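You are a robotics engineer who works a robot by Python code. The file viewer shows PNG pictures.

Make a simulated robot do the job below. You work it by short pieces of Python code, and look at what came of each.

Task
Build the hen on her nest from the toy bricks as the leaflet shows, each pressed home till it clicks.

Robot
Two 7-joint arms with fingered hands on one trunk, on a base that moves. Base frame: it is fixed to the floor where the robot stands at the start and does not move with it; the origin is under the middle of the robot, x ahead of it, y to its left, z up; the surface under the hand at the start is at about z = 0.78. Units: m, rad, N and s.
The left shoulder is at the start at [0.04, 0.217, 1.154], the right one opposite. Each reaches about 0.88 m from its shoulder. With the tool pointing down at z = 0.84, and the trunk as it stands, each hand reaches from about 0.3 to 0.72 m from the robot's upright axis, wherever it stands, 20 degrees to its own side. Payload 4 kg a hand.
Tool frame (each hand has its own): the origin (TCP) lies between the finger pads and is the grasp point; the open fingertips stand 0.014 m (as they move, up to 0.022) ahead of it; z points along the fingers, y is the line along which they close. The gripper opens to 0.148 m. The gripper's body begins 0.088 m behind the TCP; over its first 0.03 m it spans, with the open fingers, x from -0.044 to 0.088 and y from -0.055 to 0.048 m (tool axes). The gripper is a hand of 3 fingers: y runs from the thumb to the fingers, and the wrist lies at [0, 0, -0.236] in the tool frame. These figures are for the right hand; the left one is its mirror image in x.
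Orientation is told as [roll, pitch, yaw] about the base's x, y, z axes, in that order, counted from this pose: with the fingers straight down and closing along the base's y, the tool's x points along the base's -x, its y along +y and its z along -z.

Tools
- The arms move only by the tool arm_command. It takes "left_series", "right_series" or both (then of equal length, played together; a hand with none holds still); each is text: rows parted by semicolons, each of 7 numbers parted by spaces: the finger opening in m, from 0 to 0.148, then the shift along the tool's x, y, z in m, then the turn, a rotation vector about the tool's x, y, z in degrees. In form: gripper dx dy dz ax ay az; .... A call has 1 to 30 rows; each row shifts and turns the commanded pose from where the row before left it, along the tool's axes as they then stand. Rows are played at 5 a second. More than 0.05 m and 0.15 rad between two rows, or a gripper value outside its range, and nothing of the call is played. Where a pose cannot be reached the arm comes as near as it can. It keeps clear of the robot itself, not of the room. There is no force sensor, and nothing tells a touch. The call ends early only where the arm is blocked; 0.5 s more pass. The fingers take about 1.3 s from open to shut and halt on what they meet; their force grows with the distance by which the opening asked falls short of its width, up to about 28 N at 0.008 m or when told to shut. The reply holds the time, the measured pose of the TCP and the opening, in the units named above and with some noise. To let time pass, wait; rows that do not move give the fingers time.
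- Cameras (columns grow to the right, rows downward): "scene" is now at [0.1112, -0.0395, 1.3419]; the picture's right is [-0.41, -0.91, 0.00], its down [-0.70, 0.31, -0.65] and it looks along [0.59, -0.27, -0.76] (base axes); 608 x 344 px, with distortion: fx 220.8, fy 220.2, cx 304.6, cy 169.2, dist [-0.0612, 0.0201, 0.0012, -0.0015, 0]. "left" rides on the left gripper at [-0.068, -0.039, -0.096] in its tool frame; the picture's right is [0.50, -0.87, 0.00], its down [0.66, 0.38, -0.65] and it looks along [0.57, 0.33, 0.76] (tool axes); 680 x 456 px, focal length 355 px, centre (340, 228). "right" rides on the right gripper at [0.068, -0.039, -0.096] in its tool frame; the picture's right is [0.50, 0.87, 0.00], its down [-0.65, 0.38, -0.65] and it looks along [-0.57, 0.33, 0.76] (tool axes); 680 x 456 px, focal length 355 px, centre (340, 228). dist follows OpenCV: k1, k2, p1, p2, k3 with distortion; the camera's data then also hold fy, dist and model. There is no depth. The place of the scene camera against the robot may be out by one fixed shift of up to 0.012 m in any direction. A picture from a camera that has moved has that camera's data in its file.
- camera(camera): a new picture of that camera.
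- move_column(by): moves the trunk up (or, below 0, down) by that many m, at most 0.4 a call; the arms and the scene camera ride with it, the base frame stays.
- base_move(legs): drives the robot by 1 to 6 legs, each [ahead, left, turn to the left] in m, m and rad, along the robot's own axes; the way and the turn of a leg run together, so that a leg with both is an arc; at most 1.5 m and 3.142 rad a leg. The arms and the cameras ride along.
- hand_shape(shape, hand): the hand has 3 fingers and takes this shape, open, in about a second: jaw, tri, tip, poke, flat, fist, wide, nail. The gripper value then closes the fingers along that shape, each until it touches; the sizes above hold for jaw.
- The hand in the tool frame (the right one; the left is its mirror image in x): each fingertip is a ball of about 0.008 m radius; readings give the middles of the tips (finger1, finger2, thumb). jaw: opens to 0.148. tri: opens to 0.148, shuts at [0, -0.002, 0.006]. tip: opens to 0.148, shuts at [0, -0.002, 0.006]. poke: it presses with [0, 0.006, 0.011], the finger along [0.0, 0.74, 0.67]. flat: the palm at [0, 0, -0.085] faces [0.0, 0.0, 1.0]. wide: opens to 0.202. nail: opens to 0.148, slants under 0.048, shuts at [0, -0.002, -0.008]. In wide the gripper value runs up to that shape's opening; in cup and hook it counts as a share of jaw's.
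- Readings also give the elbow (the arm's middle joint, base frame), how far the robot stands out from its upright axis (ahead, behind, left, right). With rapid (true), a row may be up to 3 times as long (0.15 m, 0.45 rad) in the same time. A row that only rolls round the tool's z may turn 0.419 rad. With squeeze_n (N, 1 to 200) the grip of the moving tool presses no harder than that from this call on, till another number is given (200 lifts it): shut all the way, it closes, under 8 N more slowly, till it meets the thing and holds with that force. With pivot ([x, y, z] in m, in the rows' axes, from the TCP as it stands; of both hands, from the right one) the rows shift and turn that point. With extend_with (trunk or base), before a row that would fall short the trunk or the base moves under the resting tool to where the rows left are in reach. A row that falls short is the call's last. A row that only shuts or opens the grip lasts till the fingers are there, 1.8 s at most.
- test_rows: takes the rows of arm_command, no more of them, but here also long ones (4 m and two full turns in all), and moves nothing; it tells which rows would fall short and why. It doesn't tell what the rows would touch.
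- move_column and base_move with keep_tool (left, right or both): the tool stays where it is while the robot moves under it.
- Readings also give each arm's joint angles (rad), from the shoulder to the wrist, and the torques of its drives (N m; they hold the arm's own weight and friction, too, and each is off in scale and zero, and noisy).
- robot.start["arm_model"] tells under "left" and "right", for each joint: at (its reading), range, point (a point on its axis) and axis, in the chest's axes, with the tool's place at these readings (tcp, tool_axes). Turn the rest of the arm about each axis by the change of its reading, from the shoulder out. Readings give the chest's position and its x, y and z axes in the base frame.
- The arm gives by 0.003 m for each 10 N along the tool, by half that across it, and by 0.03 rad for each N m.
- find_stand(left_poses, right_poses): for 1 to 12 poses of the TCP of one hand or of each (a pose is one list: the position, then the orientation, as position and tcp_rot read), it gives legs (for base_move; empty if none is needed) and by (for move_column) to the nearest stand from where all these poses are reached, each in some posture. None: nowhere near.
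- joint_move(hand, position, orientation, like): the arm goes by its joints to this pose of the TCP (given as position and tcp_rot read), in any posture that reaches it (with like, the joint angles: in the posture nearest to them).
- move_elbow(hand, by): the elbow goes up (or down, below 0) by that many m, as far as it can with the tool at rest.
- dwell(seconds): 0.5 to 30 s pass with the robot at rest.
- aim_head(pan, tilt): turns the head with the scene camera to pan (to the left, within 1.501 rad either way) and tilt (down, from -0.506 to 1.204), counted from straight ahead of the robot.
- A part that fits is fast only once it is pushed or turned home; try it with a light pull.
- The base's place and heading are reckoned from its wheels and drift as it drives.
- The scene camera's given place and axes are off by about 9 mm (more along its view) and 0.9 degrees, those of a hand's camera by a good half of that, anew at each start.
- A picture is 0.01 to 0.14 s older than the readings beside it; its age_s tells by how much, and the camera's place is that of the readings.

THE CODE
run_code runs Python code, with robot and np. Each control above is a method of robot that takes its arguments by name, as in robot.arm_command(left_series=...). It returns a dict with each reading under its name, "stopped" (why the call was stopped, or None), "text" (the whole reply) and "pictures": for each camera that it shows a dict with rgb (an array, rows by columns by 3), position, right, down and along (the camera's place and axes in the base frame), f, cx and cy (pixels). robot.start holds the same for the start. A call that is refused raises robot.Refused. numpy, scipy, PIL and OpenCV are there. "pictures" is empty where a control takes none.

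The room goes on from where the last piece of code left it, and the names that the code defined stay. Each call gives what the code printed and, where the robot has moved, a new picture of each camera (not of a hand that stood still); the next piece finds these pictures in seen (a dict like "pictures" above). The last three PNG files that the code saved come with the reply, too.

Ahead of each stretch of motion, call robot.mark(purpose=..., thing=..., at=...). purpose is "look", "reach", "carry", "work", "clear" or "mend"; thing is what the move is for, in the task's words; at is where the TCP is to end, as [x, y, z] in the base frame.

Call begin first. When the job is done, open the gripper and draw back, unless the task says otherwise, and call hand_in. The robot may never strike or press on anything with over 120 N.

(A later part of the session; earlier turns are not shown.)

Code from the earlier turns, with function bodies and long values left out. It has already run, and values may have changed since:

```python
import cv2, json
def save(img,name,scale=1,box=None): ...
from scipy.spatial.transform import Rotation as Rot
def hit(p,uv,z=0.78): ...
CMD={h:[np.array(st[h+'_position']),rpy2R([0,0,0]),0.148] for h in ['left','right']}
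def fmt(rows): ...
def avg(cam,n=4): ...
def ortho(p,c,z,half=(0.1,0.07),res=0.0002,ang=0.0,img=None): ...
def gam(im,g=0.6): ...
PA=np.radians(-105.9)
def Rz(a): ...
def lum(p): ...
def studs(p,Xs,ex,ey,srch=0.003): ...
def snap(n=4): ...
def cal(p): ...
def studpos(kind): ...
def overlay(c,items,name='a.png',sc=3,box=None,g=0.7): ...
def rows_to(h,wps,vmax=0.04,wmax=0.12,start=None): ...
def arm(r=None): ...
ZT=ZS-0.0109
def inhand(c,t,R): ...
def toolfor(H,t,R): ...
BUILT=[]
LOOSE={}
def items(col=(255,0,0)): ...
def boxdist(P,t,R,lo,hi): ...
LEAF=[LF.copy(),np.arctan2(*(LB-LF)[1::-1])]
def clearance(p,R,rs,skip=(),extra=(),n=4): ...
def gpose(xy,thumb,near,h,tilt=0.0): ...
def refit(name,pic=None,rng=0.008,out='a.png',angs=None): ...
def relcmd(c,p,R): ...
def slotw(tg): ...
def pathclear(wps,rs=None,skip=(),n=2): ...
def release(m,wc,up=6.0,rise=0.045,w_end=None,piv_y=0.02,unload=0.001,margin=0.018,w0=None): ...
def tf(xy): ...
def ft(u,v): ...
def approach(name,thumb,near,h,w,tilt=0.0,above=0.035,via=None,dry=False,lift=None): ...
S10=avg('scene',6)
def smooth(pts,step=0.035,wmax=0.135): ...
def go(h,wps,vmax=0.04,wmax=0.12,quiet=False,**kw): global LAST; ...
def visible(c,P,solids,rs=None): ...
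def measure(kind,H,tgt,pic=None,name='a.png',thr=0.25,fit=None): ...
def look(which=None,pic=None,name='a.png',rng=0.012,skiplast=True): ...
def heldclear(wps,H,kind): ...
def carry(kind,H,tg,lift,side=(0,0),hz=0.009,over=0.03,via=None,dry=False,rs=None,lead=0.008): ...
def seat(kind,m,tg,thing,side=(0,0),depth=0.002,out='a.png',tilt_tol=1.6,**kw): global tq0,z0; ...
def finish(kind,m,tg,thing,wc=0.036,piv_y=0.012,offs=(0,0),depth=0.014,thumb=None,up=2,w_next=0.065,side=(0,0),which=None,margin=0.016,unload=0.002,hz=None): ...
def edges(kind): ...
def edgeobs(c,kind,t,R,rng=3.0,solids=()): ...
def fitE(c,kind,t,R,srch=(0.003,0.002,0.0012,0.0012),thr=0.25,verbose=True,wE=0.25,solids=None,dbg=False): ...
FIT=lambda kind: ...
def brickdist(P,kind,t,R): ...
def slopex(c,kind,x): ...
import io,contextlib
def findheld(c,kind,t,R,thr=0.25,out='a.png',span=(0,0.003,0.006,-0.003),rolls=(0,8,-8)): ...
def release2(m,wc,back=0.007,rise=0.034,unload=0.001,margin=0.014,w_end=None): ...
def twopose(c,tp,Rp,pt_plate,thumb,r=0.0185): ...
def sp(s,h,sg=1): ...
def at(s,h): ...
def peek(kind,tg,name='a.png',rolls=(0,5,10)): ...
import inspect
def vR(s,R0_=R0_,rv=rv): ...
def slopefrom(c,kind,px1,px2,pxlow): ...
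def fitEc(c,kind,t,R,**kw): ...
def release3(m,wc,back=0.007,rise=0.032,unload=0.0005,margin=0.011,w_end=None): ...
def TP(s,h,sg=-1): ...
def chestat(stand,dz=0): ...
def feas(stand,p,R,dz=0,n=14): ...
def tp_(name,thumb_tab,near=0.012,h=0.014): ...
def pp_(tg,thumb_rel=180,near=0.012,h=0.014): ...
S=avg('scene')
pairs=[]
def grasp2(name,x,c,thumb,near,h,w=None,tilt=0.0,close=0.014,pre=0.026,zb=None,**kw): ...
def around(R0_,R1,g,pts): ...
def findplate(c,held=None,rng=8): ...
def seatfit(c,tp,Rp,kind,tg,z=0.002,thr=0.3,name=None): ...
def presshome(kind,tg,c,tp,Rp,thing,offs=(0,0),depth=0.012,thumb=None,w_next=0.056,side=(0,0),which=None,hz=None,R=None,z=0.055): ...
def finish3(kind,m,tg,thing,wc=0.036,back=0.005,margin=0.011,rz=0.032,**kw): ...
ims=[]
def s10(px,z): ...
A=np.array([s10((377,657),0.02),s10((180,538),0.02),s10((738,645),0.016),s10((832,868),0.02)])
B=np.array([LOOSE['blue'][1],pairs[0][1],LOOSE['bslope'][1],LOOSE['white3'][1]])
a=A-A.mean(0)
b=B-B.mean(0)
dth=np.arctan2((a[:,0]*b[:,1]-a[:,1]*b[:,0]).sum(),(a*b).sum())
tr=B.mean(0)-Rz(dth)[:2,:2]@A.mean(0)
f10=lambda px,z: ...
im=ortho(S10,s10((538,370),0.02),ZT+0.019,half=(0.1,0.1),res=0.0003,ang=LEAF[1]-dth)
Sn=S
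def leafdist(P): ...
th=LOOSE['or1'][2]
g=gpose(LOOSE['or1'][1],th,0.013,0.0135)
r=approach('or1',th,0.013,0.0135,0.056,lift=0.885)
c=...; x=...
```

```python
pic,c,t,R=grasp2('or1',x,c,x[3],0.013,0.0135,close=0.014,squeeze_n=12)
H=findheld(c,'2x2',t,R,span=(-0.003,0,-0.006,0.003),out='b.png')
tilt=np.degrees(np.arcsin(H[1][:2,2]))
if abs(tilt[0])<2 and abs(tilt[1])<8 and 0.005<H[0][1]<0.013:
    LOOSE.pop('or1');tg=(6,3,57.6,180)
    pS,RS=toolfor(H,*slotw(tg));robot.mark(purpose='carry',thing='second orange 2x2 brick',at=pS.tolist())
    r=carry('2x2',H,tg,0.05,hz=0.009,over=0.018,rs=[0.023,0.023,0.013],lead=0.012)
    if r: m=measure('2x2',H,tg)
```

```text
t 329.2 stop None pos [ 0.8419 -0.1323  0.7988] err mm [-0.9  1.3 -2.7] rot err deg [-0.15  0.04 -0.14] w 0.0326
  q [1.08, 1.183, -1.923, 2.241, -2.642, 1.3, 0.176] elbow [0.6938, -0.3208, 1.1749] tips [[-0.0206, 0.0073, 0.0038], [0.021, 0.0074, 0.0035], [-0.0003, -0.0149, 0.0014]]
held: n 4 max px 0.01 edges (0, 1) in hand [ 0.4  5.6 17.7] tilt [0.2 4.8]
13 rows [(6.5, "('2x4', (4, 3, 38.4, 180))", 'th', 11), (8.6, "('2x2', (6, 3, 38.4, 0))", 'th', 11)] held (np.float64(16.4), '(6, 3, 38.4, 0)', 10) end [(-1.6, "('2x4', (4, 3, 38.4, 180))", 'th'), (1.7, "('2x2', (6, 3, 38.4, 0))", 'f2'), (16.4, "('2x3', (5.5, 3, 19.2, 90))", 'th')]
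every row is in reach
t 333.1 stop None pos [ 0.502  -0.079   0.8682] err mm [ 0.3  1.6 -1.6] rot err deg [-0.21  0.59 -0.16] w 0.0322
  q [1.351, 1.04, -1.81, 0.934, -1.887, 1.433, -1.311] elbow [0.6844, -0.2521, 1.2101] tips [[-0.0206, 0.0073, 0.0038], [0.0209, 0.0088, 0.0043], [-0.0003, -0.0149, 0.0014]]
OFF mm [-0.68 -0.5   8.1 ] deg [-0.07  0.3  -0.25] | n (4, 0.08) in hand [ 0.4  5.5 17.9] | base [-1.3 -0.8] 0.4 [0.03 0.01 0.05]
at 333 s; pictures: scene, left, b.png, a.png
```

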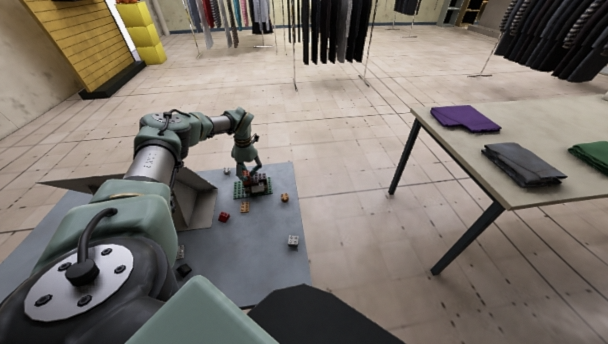

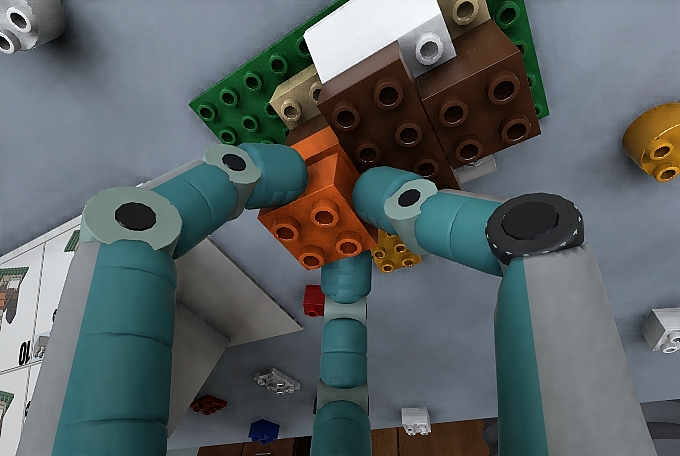

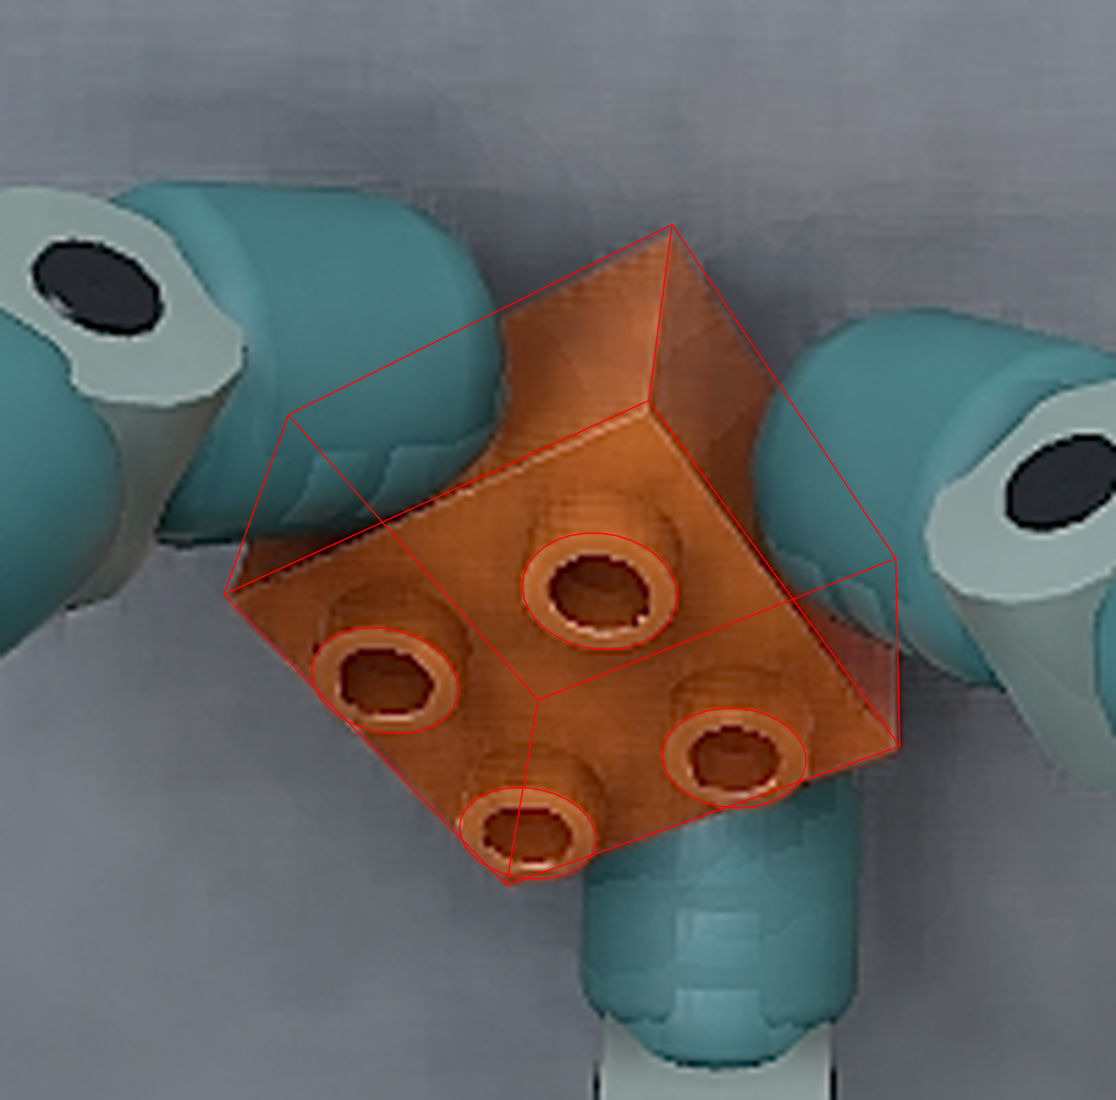

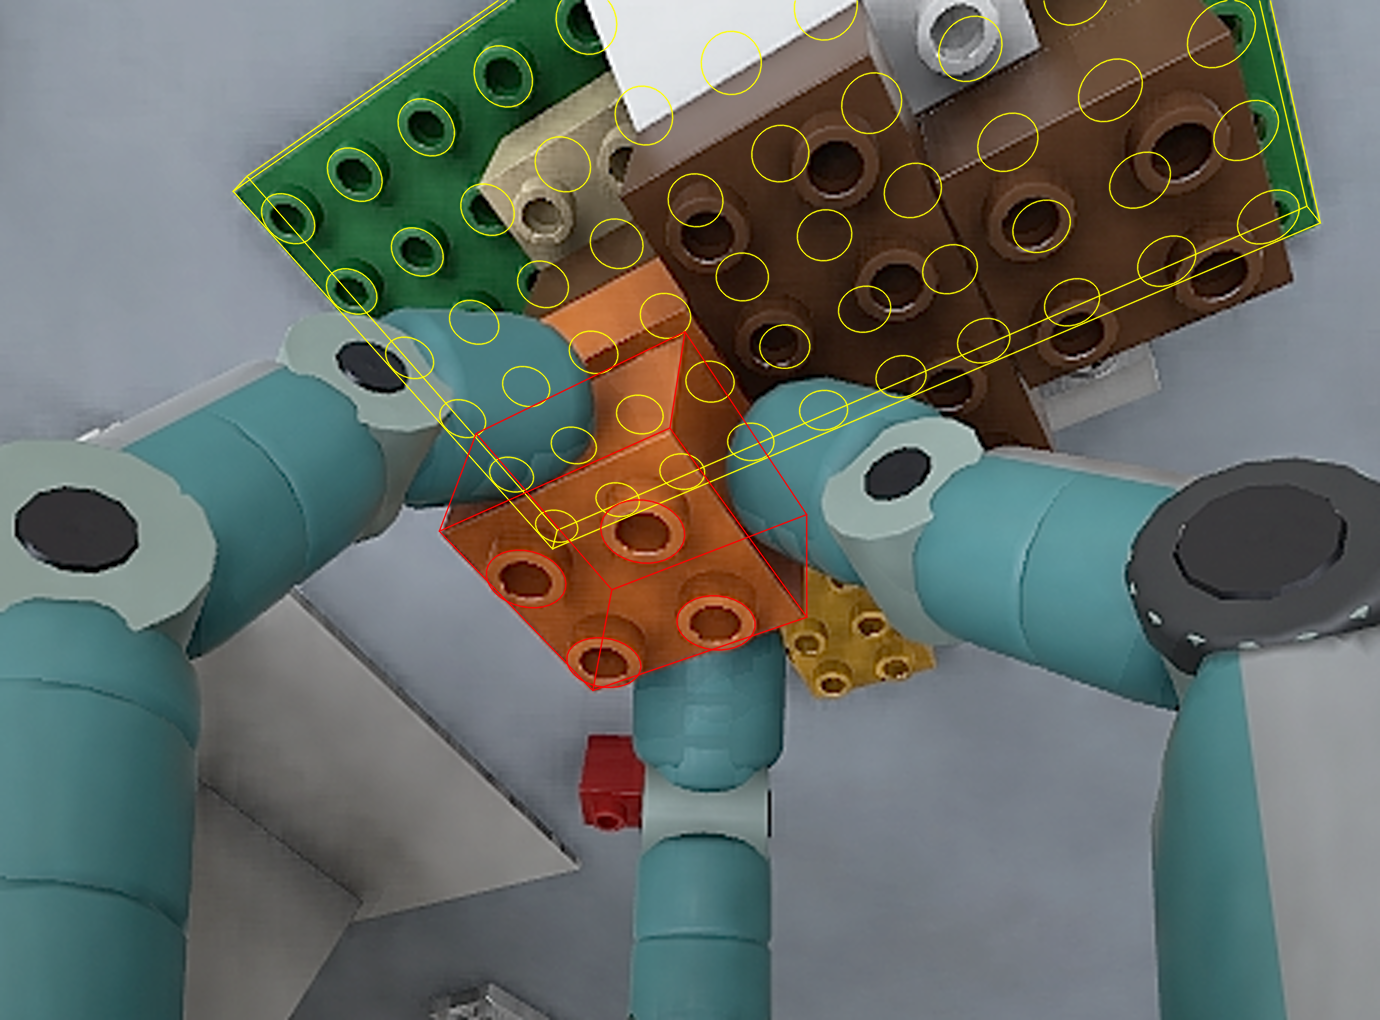

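```python
def finish4(kind,m,tg,thing,wc=0.036,up=3,piv_y=0.009,margin=0.012,unload=0.001,**kw):
    BUILT.append((kind,tg))
    robot.mark(purpose='clear',thing=thing,at=(m['c']['pt']+[0,0,0.03]).tolist())
    release(m,wc,up=up,unload=unload,piv_y=piv_y,rise=0.032,w_end=wc+0.004,margin=margin)
    c,tp,Rp,o=look(name=None);y,res=seatfit(c,tp,Rp,kind,tg)
    if len(res)<2 or res.max()>0.5 or y[0]>0.004: print('brick is off');return c,tp,Rp,o
    return presshome(kind,tg,c,tp,Rp,thing,**kw)
m,ok=seat('2x2',m,tg,'second orange 2x2 brick',depth=0.001,out='b.png');print(ok)
if ok and m['e'][2]<3.4 and np.hypot(*m['e'][:2])<0.5:
    c,tp,Rp,o=finish4('2x2',m,tg,'second orange 2x2 brick',up=2.5,thumb=PA+np.pi,which=[10,9,8],z=0.05)
```

```text
OFF mm [ 0.79 -0.85  6.52] deg [ 0.34  0.13 -0.14] | n (4, 0.02) in hand [ 0.4  5.7 17.8] | base [-1.2 -0.7] 0.5 [ 0.01 -0.13  0.02]
  F [-0.8  0.2 -2.4]
OFF mm [-0.14 -0.22  3.7 ] deg [-0.1   0.07  0.09] | n (4, 0.04) in hand [ 0.2  5.8 17.3] | base [-0.9 -0.5] 0.6 [0.01 0.03 0.17]
t 335.5 stop None pos [ 0.5029 -0.0794  0.8625] err mm [-0.3  1.3  2.8] rot err deg [0.   0.49 0.22] w 0.0325
  F [ 1.7  0.3 -3.8] [11.14  1.63  4.21 -0.7   0.1  -0.37 -0.14] [[-0.0206, 0.0073, 0.0038], [0.0209, 0.0088, 0.0043], [-0.0003, -0.0149, 0.0014]]
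OFF mm [ 0.01 -0.05  3.22] deg [-0.21 -0.79  0.16] | n (4, 0.06) in hand [ 0.4  6.4 17. ] | base [-1.4  0.7] -0.6 [-0.04 -0.03  0.09]
True
t 337.8 stop None pos [ 0.5033 -0.0798  0.8954] err mm [ 0.3  1.6 -1.4] rot err deg [-0.21  0.01  0.05] w 0.041
  q [1.37, 1.133, -1.744, 1.004, -1.82, 1.426, -1.358] elbow [0.6821, -0.2875, 1.2241] tips [[-0.0255, 0.0135, 0.0055], [0.0238, 0.0126, 0.006], [-0.0006, -0.028, 0.0061]]
structure n 26 plate frame mm [-0.21 -0.24 -0.01] rpy [-0.07  0.01  0.  ]
  2x2 (6, 3, 57.6, 180) n 4 px 0.05 off [ 0.23 -0.    2.87] deg [-0.36 -1.19 -0.12]
  seatfit 2x2 (6, 3, 57.6, 180) n 3 z 2.99 tilt [-0.1 -0.7] px [0.04 0.02 0.03]
t 340.9 stop None pos [ 0.5012 -0.0857  0.8806] err mm [ 1.3  2.6 11. ] rot err deg [0.22 0.35 0.44] w 0.0
  F [  1.1   1.2 -18.4] [[-0.0052, 0.0051, 0.0061], [0.0048, 0.0045, 0.0054], [0.0002, -0.0026, 0.0051]]
  q [1.435, 1.147, -1.768, 1.037, -1.892, 1.501, -1.333] elbow [0.6812, -0.2894, 1.2346] tips [[-0.0313, 0.0182, 0.0066], [0.0307, 0.0182, 0.0065], [-0.0006, -0.0359, 0.0058]]
structure n 31 plate frame mm [ 0.31 -0.99 -0.55] rpy [-0.04 -0.05 -0.05]
  2x2 (6, 3, 57.6, 180) n 4 px 0.06 off [ 0.12 -0.09  0.2 ] deg [ 0.09 -0.06  0.1 ]
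  2x2 (2, 3, 38.4, 180) n 4 px 0.05 off [-0.25  0.5  -0.51] deg [0.72 0.43 0.24]
  2x4 (4, 3, 38.4, 180) n 8 px 0.1 off [-0.16 -0.08  0.23] deg [-0.01  0.32  0.11]
  seatfit 2x2 (6, 3, 57.6, 180) n 4 z 0.19 tilt [0.3 0.2] px [0.02 0.16 0.08 0.1 ]
at 342 s; pictures: scene, left, b.png, a.png
```

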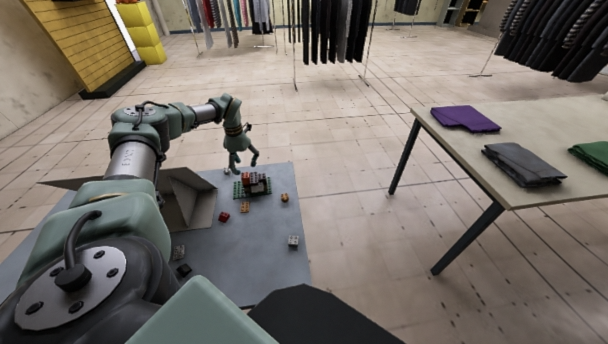

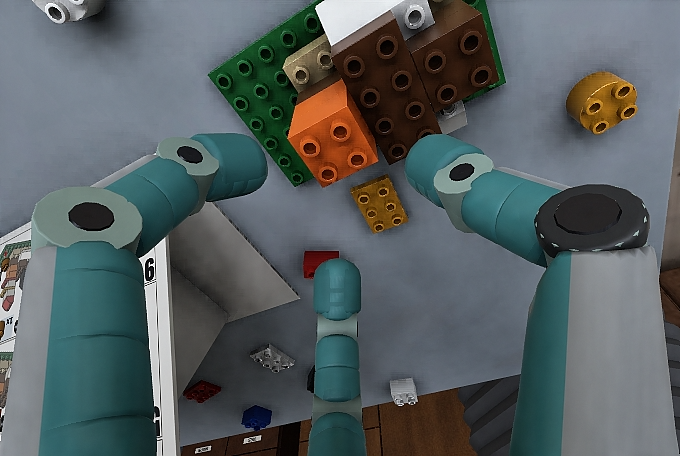

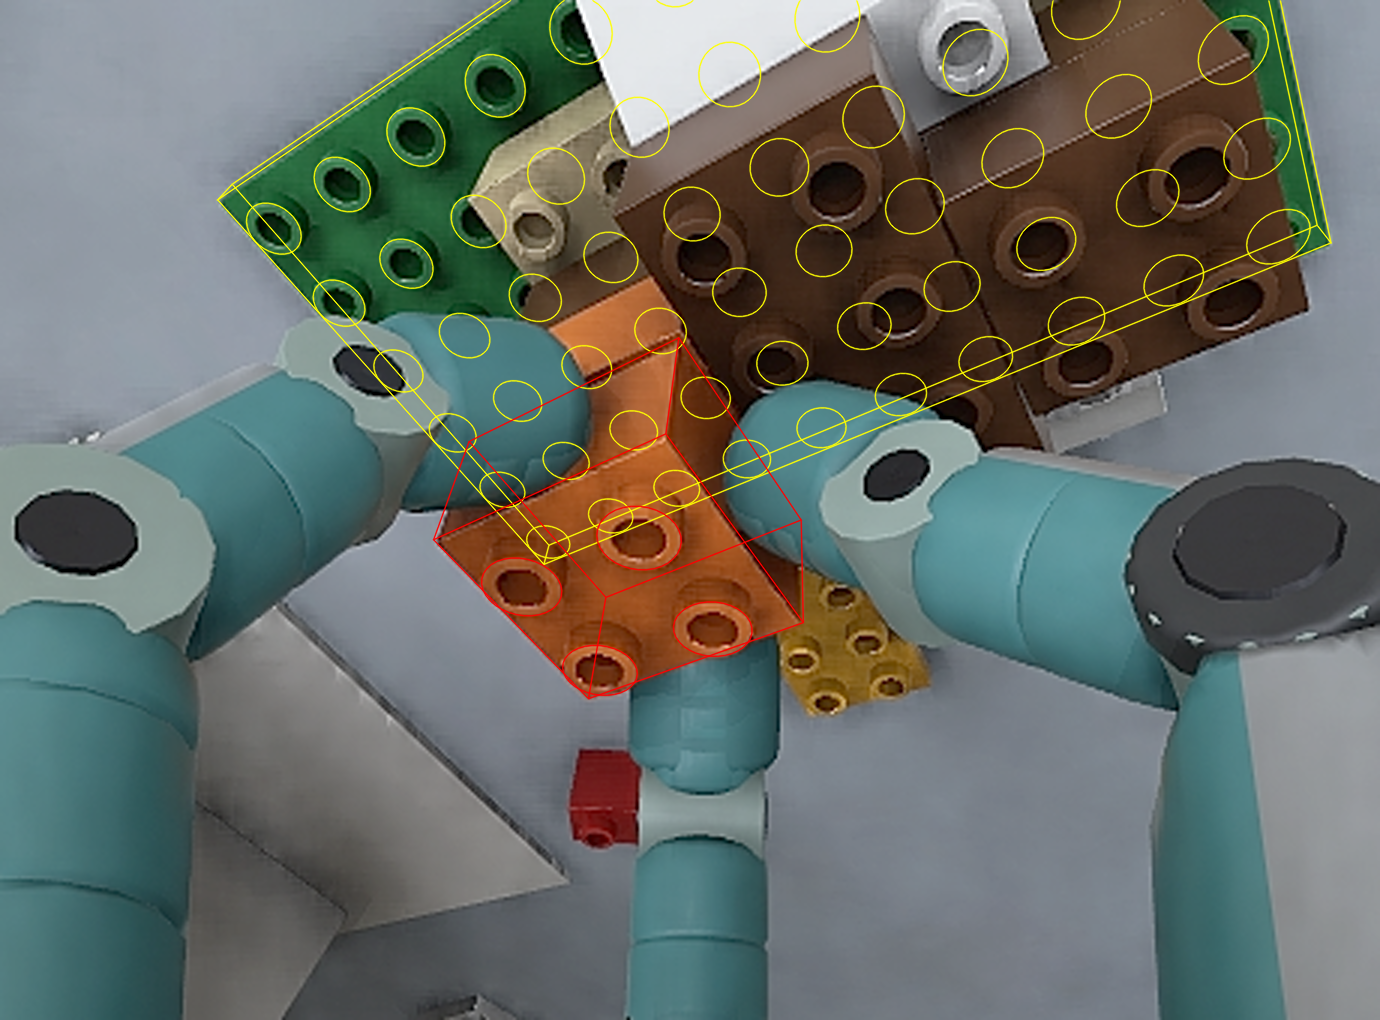

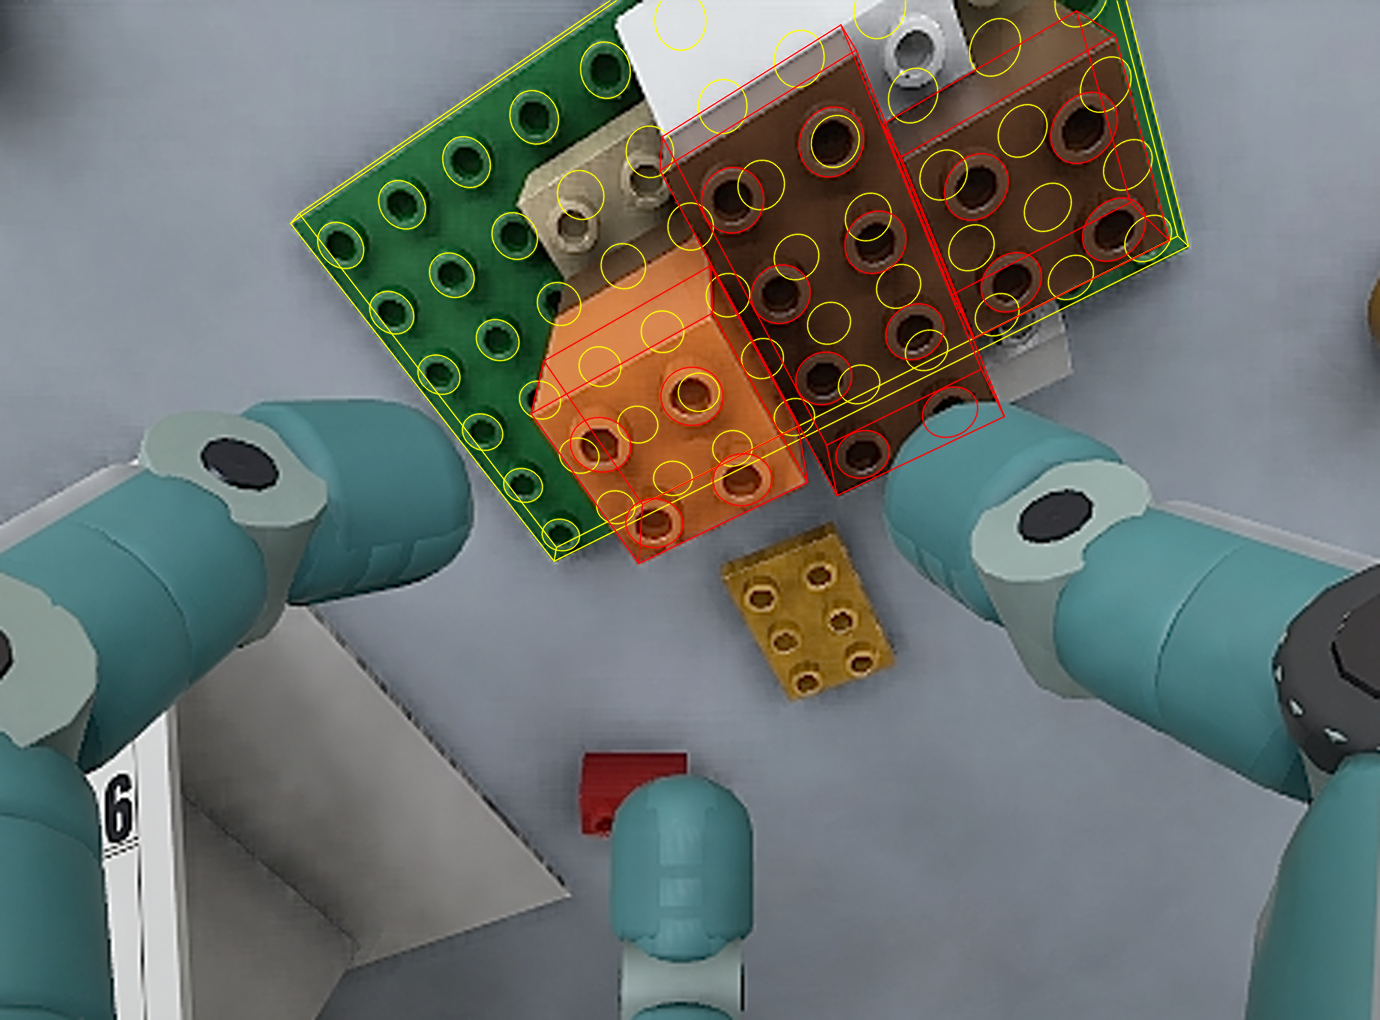

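```python
def lean(p,R,deg,az_tab=0.0,piv=None):
    """lean the hand's top toward this table azimuth, about the pinch line's middle"""
    d=Rz(np.radians(az_tab)+LEAF[1])[:,0];ax=np.cross([0,0,1],d);dR=Rot.from_rotvec(np.radians(deg)*ax).as_matrix()
    piv=p+R@[0,0.012,0.006] if piv is None else piv
    return piv+dR@(p-piv),dR@R
th=LOOSE['black'][2]+np.pi/2
g=lean(*gpose(LOOSE['black'][1],th,0.0135,0.0145),5)
print(clearance(*g,[0.036]*3,n=4))
pre=g[0]+[0,0,0.035]
via=around(CMD['left'][1],g[1],0.056,[(0.22,0.12,0.905,0.4),(0.3,-0.07,0.87,0.75)])
wps=smooth(via+[(pre,g[1],0.056)],step=0.04);print(len(wps),pathclear(wps,n=3))
print([clearance(w[0],w[1],[0.036]*3,skip=list(LOOSE),n=1)[0] for w in wps])
print(robot.test_rows(left_series=fmt(rows_to('left',wps+[(g[0],g[1],0.056,1)])[0]))['text'].split('\n')[0])
```

```text
[(6.3, 'black', 'f1'), (10.3, 'leaflet', 'f1'), (15.1, 'redp', 'f2'), (45.1, 'whitep', 'th')]
16 [(21.0, 'black', 'f2', 15), (30.5, 'leaflet', 'cam', 15), (31.7, 'black', 'f1', 14)]
[(35.1, "('2x2', (6, 3, 57.6, 180))", 'f1'), (56.4, "('2x2', (6, 3, 57.6, 180))", 'f1'), (88.0, "('2x2', (6, 3, 57.6, 180))", 'f1'), (98.0, 'leaflet', 'f1'), (93.2, 'leaflet', 'body'), (82.7, 'leaflet', 'body'), (67.4, 'leaflet', 'body'), (56.7, 'leaflet', 'body'), (56.5, 'leaflet', 'cam'), (46.2, 'leaflet', 'cam'), (56.2, 'leaflet', 'cam'), (67.6, 'leaflet', 'cam'), (59.1, 'leaflet', 'cam'), (45.2, 'leaflet', 'cam'), (38.9, 'leaflet', 'cam'), (30.5, 'leaflet', 'cam')]
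every row is in reach
at 342 s; pictures: scene
```

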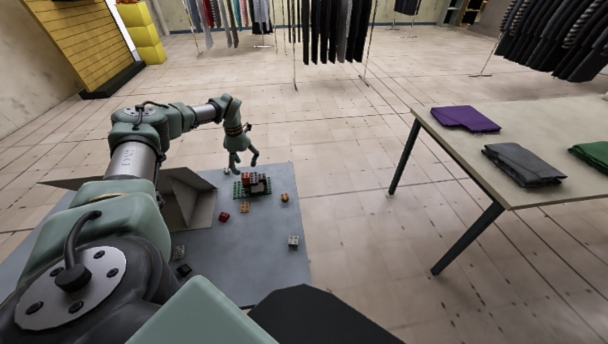

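```python
robot.mark(purpose='reach',thing='black 2x2 brick',at=g[0].tolist())
go('left',wps);arm()
pic=snap(8);x,c,scv=refit('black',pic,0.012,out=None,angs=np.degrees(LOOSE['black'][2])+np.arange(-44,45,1.))
overlay(c,[('2x2',np.r_[x[:2],x[2]-0.0237],Rz(x[3]),(0,255,0))]+items(),'a.png',sc=2,box=(0,0,680,456),g=0.5)
S=avg('scene');save(gam(S['rgb']),'b.png',4,box=(0,120,260,320))
```

```text
t 346.3 stop None pos [ 0.5998 -0.4791  0.8358] err mm [1.1 1.7 0.8] rot err deg [0.1  0.08 0.15] w 0.0557
  q [1.389, 1.981, -2.222, 1.534, -1.66, 0.778, -1.6] elbow [0.8019, -0.5612, 1.2721] tips [[-0.0313, 0.0182, 0.0066], [0.0307, 0.0182, 0.0065], [-0.0006, -0.0359, 0.0058]]
fit [ 0.5874 -0.4956  0.804 ] -23.15 n [3] rms px 0.03
black score 0.14 moved mm [-5.6 -2.5] deg -0.5 dz 0.7
at 346 s; pictures: scene, left, a.png, b.png
```

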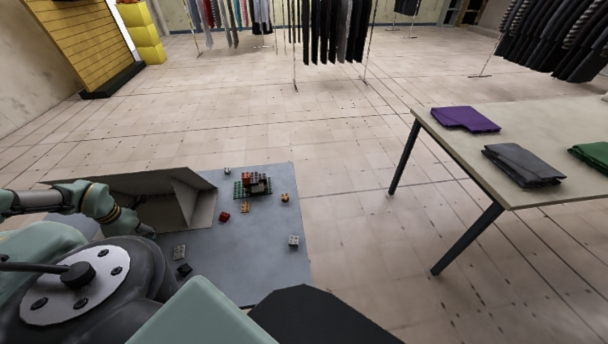

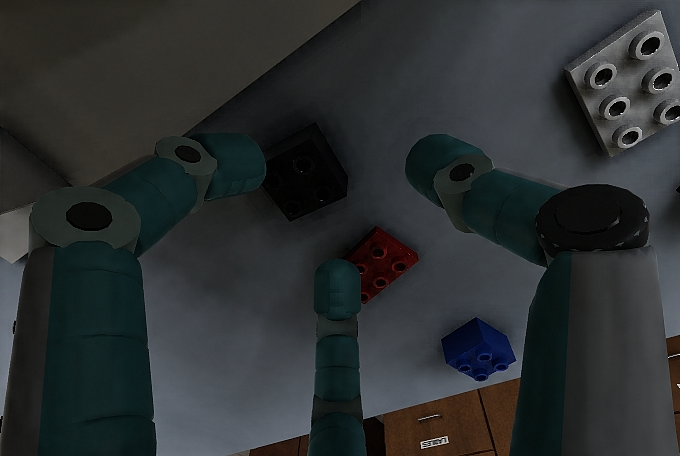

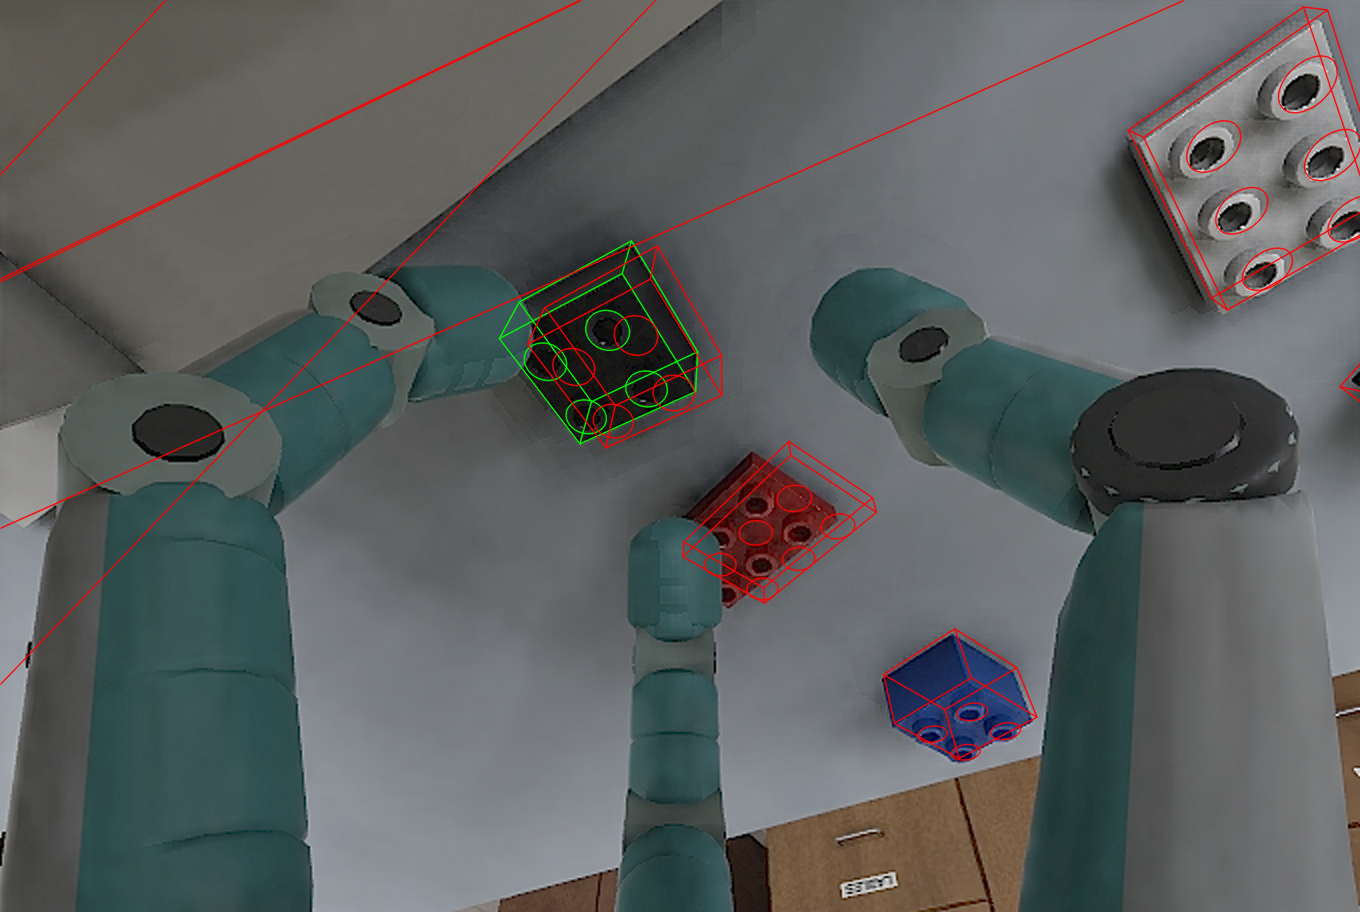

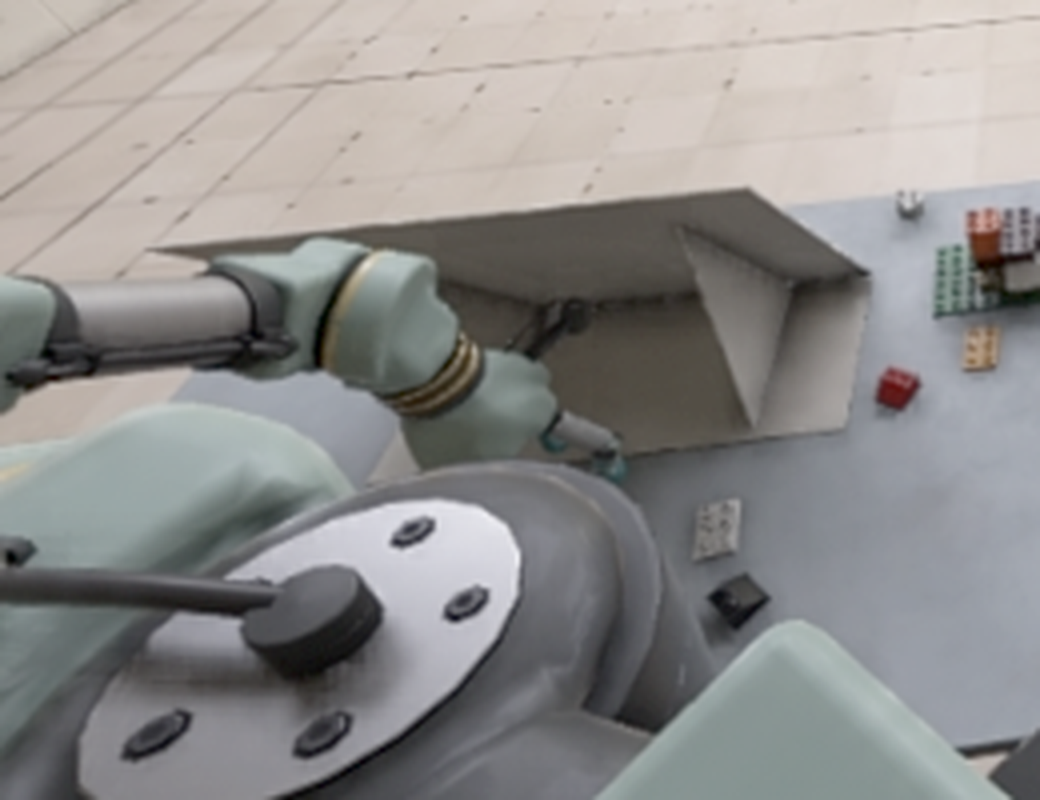

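```python
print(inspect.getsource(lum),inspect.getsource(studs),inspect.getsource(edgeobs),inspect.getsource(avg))
pic=snap(16);c=cal(pic)
t,R,q=fitE(c,'2x2',np.r_[x[:2],ZT],Rz(x[3]),thr=0.12);print(t,np.degrees(np.arctan2(R[1,0],R[0,0])),np.degrees(R[:2,2]),x)
o=studs(c,studpos('2x2')@R.T+t,R[:,0],R[:,1],0.0015);print(o.round(2))
cc=dict(c);cc['rgb']=np.clip(np.asarray(c['rgb'],float)*6,0,255)
overlay(cc,[('2x2',t,R,(255,0,0))],'a.png',sc=8,box=(240,110,360,235),g=1.0)
y,_,s_=refit('redp',pic,0.015,out=None)
```

```text
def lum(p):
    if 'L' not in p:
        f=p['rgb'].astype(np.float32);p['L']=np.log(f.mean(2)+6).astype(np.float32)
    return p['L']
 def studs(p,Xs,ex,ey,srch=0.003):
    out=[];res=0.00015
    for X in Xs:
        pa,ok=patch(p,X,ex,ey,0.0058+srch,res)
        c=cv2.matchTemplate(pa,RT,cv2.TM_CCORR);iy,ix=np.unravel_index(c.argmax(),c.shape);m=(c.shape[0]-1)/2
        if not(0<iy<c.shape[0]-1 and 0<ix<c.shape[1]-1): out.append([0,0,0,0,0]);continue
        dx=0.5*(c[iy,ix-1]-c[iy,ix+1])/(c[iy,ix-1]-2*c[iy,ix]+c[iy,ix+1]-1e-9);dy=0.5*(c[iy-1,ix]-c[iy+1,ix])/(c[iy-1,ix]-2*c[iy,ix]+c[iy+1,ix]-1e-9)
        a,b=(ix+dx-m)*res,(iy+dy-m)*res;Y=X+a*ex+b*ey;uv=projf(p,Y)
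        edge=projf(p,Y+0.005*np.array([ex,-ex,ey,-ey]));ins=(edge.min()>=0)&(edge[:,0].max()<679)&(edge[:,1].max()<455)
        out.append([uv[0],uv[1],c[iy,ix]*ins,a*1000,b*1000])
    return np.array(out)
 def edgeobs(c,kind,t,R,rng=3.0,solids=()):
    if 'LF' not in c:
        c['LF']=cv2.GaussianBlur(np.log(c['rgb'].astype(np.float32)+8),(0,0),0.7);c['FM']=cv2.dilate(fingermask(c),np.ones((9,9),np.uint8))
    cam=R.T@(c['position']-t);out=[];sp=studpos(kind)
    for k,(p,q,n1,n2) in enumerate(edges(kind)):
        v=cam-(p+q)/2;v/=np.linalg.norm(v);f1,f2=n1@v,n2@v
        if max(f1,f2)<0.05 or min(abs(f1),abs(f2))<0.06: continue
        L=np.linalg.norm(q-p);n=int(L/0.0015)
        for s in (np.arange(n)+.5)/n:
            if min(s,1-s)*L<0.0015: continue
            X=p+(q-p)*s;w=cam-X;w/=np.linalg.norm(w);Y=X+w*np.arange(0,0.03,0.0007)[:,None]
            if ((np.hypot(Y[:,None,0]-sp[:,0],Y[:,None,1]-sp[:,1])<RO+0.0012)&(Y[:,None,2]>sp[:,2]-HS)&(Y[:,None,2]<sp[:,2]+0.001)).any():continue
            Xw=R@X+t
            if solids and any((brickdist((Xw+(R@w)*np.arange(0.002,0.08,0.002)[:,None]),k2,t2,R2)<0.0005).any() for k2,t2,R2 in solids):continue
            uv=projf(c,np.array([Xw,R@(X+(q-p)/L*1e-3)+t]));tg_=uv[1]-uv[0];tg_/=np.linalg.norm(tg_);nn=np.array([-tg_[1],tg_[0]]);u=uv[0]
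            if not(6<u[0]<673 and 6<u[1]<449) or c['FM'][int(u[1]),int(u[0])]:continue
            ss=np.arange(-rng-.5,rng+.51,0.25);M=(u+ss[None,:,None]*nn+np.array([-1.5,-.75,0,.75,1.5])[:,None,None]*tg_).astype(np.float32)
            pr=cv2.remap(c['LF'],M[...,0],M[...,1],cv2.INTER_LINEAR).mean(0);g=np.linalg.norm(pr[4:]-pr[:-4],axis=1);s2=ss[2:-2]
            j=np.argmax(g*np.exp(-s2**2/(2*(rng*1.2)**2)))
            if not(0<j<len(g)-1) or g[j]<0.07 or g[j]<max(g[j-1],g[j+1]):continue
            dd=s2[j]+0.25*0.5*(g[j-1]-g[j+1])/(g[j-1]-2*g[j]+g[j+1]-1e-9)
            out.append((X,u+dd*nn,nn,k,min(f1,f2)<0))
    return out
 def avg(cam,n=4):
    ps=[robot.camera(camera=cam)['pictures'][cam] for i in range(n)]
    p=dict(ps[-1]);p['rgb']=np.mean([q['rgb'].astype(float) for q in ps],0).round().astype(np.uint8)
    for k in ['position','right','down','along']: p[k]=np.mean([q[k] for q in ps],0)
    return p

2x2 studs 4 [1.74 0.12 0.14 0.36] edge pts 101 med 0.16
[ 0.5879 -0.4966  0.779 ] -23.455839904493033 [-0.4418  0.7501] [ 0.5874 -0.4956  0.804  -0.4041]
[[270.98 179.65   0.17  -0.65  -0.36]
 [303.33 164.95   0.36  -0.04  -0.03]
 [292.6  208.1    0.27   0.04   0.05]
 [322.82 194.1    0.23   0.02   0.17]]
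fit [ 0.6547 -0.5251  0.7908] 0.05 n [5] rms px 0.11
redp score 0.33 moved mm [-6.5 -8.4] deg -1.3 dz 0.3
at 346 s; pictures: a.png
```

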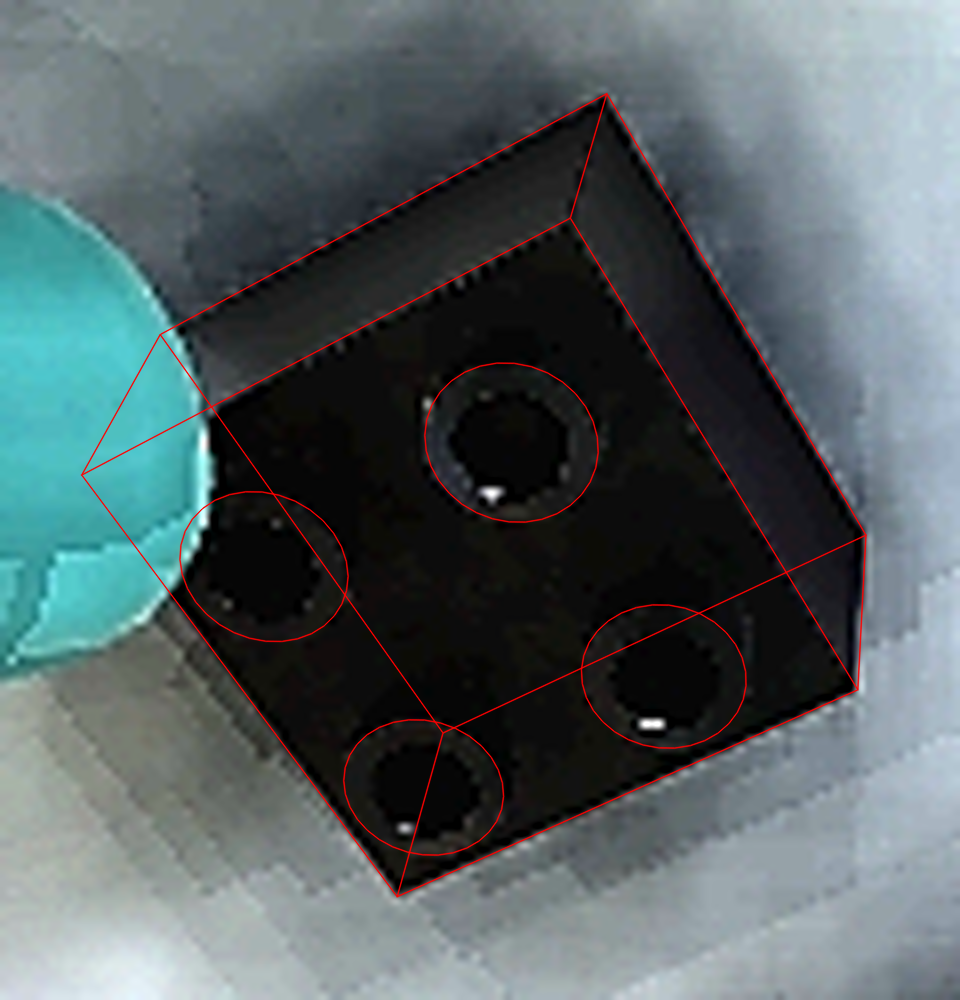

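```python
LOOSE['redp'][1]=y[:2].copy();LOOSE['redp'][2]=y[3]
xk=np.array([0.5876,-0.4960,ZT+0.0237,np.radians(-23.3)]);LOOSE['black'][1]=xk[:2].copy();LOOSE['black'][2]=xk[3]
th=xk[3]+np.pi/2
g=lean(*gpose(xk[:2],th,0.014,0.0143),5);print(clearance(*g,[0.036]*3,n=5))
p,R=relcmd(c,*g);w=0.056
r=go('left',[(p+[0,0,0.02],R,w,1),(p+[0,0,0.008],R,w,1),(p,R,w,1),(p,R,w,1),(p,R,0.014,1)],squeeze_n=12);arm()
pic=snap(12);c=cal(pic)
def fitK(c,kind,t,R,**kw):
    kw['thr']=0.13;return fitEc(c,kind,t,R,**kw)
FIT0=FIT;DARK=[False]
FIT=lambda kind:fitK if DARK[0] else FIT0(kind)
DARK[0]=True
def findheld2(c,kind,t,R,fit,span=(-0.005,-0.002,-0.008),rolls=(4,0,8),pitches=(0,),out='a.png',gain=1):
    best=None;cen=studpos(kind).mean(0)
    for dy in span:
        for roll in rolls:
            for pit in pitches:
                Rn=Rot.from_rotvec(np.radians(roll)*c['Rt'][:,0]+np.radians(pit)*c['Rt'][:,1]).as_matrix()@R;tn=t+R@cen-Rn@cen+c['Rt'][:,1]*dy;c['eq']=(0,1)
                with contextlib.redirect_stdout(io.StringIO()): tn,Rn,q=fit(c,kind,tn,Rn,verbose=False)
                if q is None: continue
                scv=(q[1]<0.45).sum()-np.median(q[1])+c['eq'][0]/20
                if best is None or scv>best[0]:best=(scv,tn,Rn,q,c['eq'])
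    _,t,R,q,eq=best;H=inhand(c,t,R)
    print('held: n',q[0].sum(),'px',q[1].round(2),'edges',eq,'in hand',(H[0]*1000).round(1),'tilt',np.degrees(np.arcsin(H[1][:2,2])).round(1))
    if out:
        cc=dict(c);cc['rgb']=np.clip(np.asarray(c['rgb'],float)*gain,0,255);overlay(cc,[(kind,t,R,(255,0,0))],out,sc=6,box=(220,120,420,300))
    return H
H=findheld2(c,'2x2',np.r_[xk[:2],ZT],Rz(th),fitK,gain=4)
```

```text
[(6.3, 'black', 'f1'), (7.6, 'leaflet', 'f1'), (14.1, 'redp', 'f2'), (49.2, 'whitep', 'th'), (100.8, 'blue', 'f2')]
t 348.7 stop None pos [ 0.593  -0.4828  0.8   ] err mm [-0.8  1.4  1.4] rot err deg [-0.01  0.27 -0.23] w 0.0258
  q [1.506, 1.906, -2.429, 1.428, -1.546, 0.67, -1.656] elbow [0.7867, -0.5459, 1.2507] tips [[-0.0204, 0.0082, 0.0052], [0.0213, 0.0082, 0.0066], [0.0008, -0.0121, 0.0025]]
held: n 4 px [0.01 0.13 0.13 0.18] edges (45, 47) in hand [ 1.3  8.5 19.2] tilt [-4.2  3.4]
at 349 s; pictures: scene, left, a.png
```

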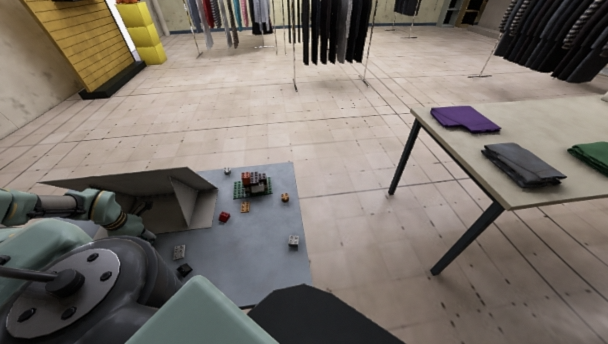

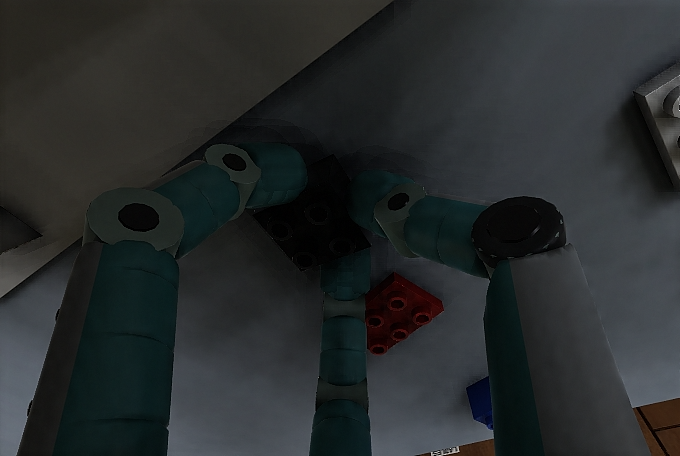

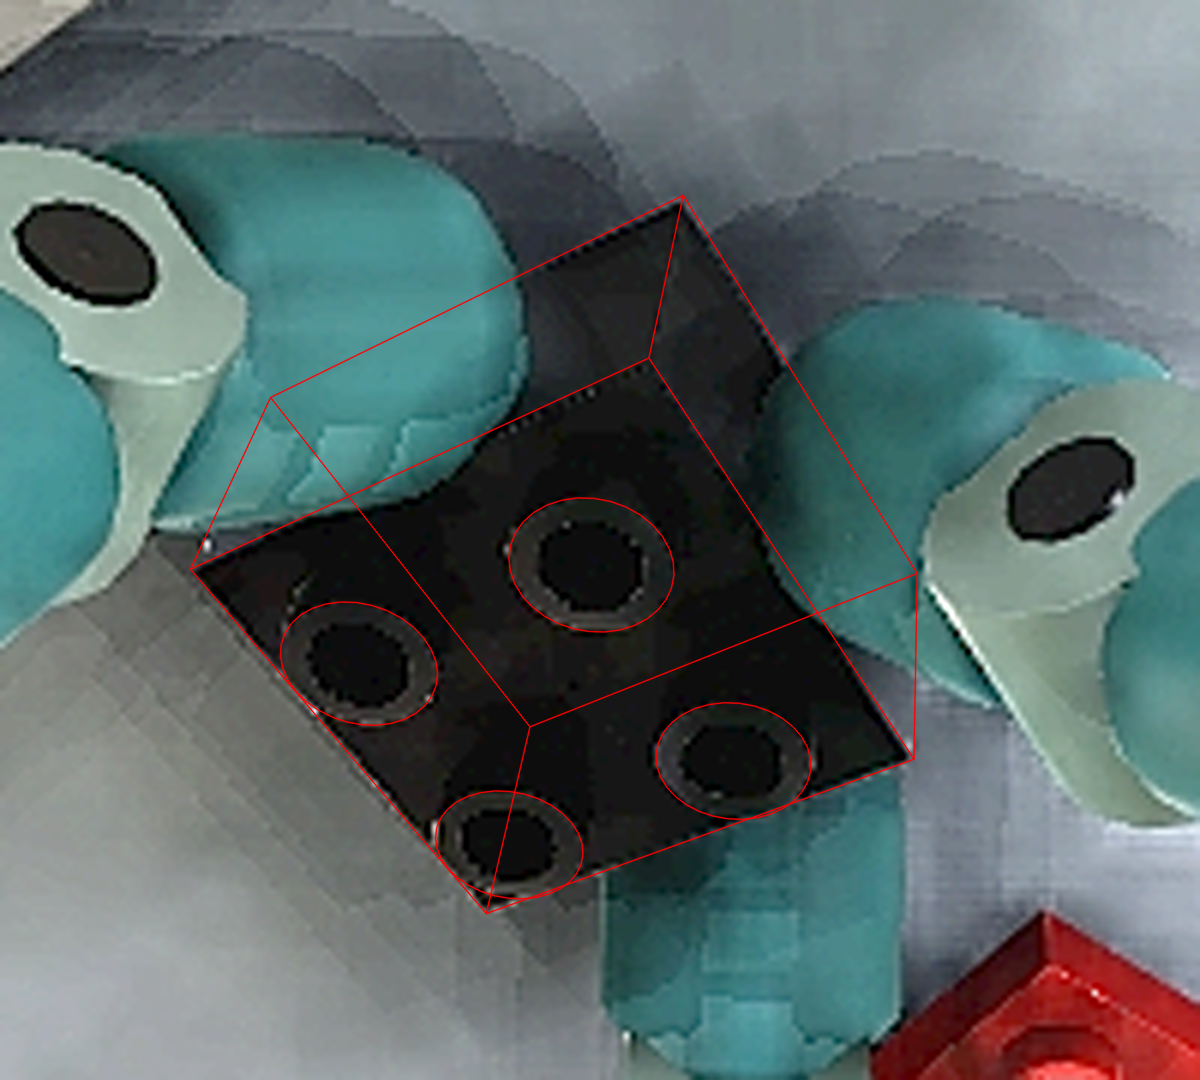

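```python
LOOSE.pop('black');tg=(2,3,57.6,180)
pS,RS=toolfor(H,*slotw(tg))
via=around(CMD['left'][1],RS,CMD['left'][2],[(0.3,-0.075,0.865,0.2),(0.225,0.14,0.893,0.6)])
robot.mark(purpose='carry',thing='black 2x2 brick',at=pS.tolist())
r=carry('2x2',H,tg,0.03,hz=0.009,over=0.02,via=via,rs=[0.023,0.023,0.013],lead=0.015,dry=True)
```

```text
21 rows [(9.6, "('2x2', (2, 3, 38.4, 180))", 'f2', 19), (15.3, "('2x4', (4, 3, 38.4, 180))", 'f2', 19)] held (np.float64(13.2), '(6, 3, 57.6, 180)', 16) end [(2.3, "('2x2', (2, 3, 38.4, 180))", 'f2'), (9.4, "('2x4', (4, 3, 38.4, 180))", 'f2'), (18.0, "('s2x3', (3.5, 5, 19.2, 90))", 'f2')]
every row is in reach
at 349 s; pictures: scene
```

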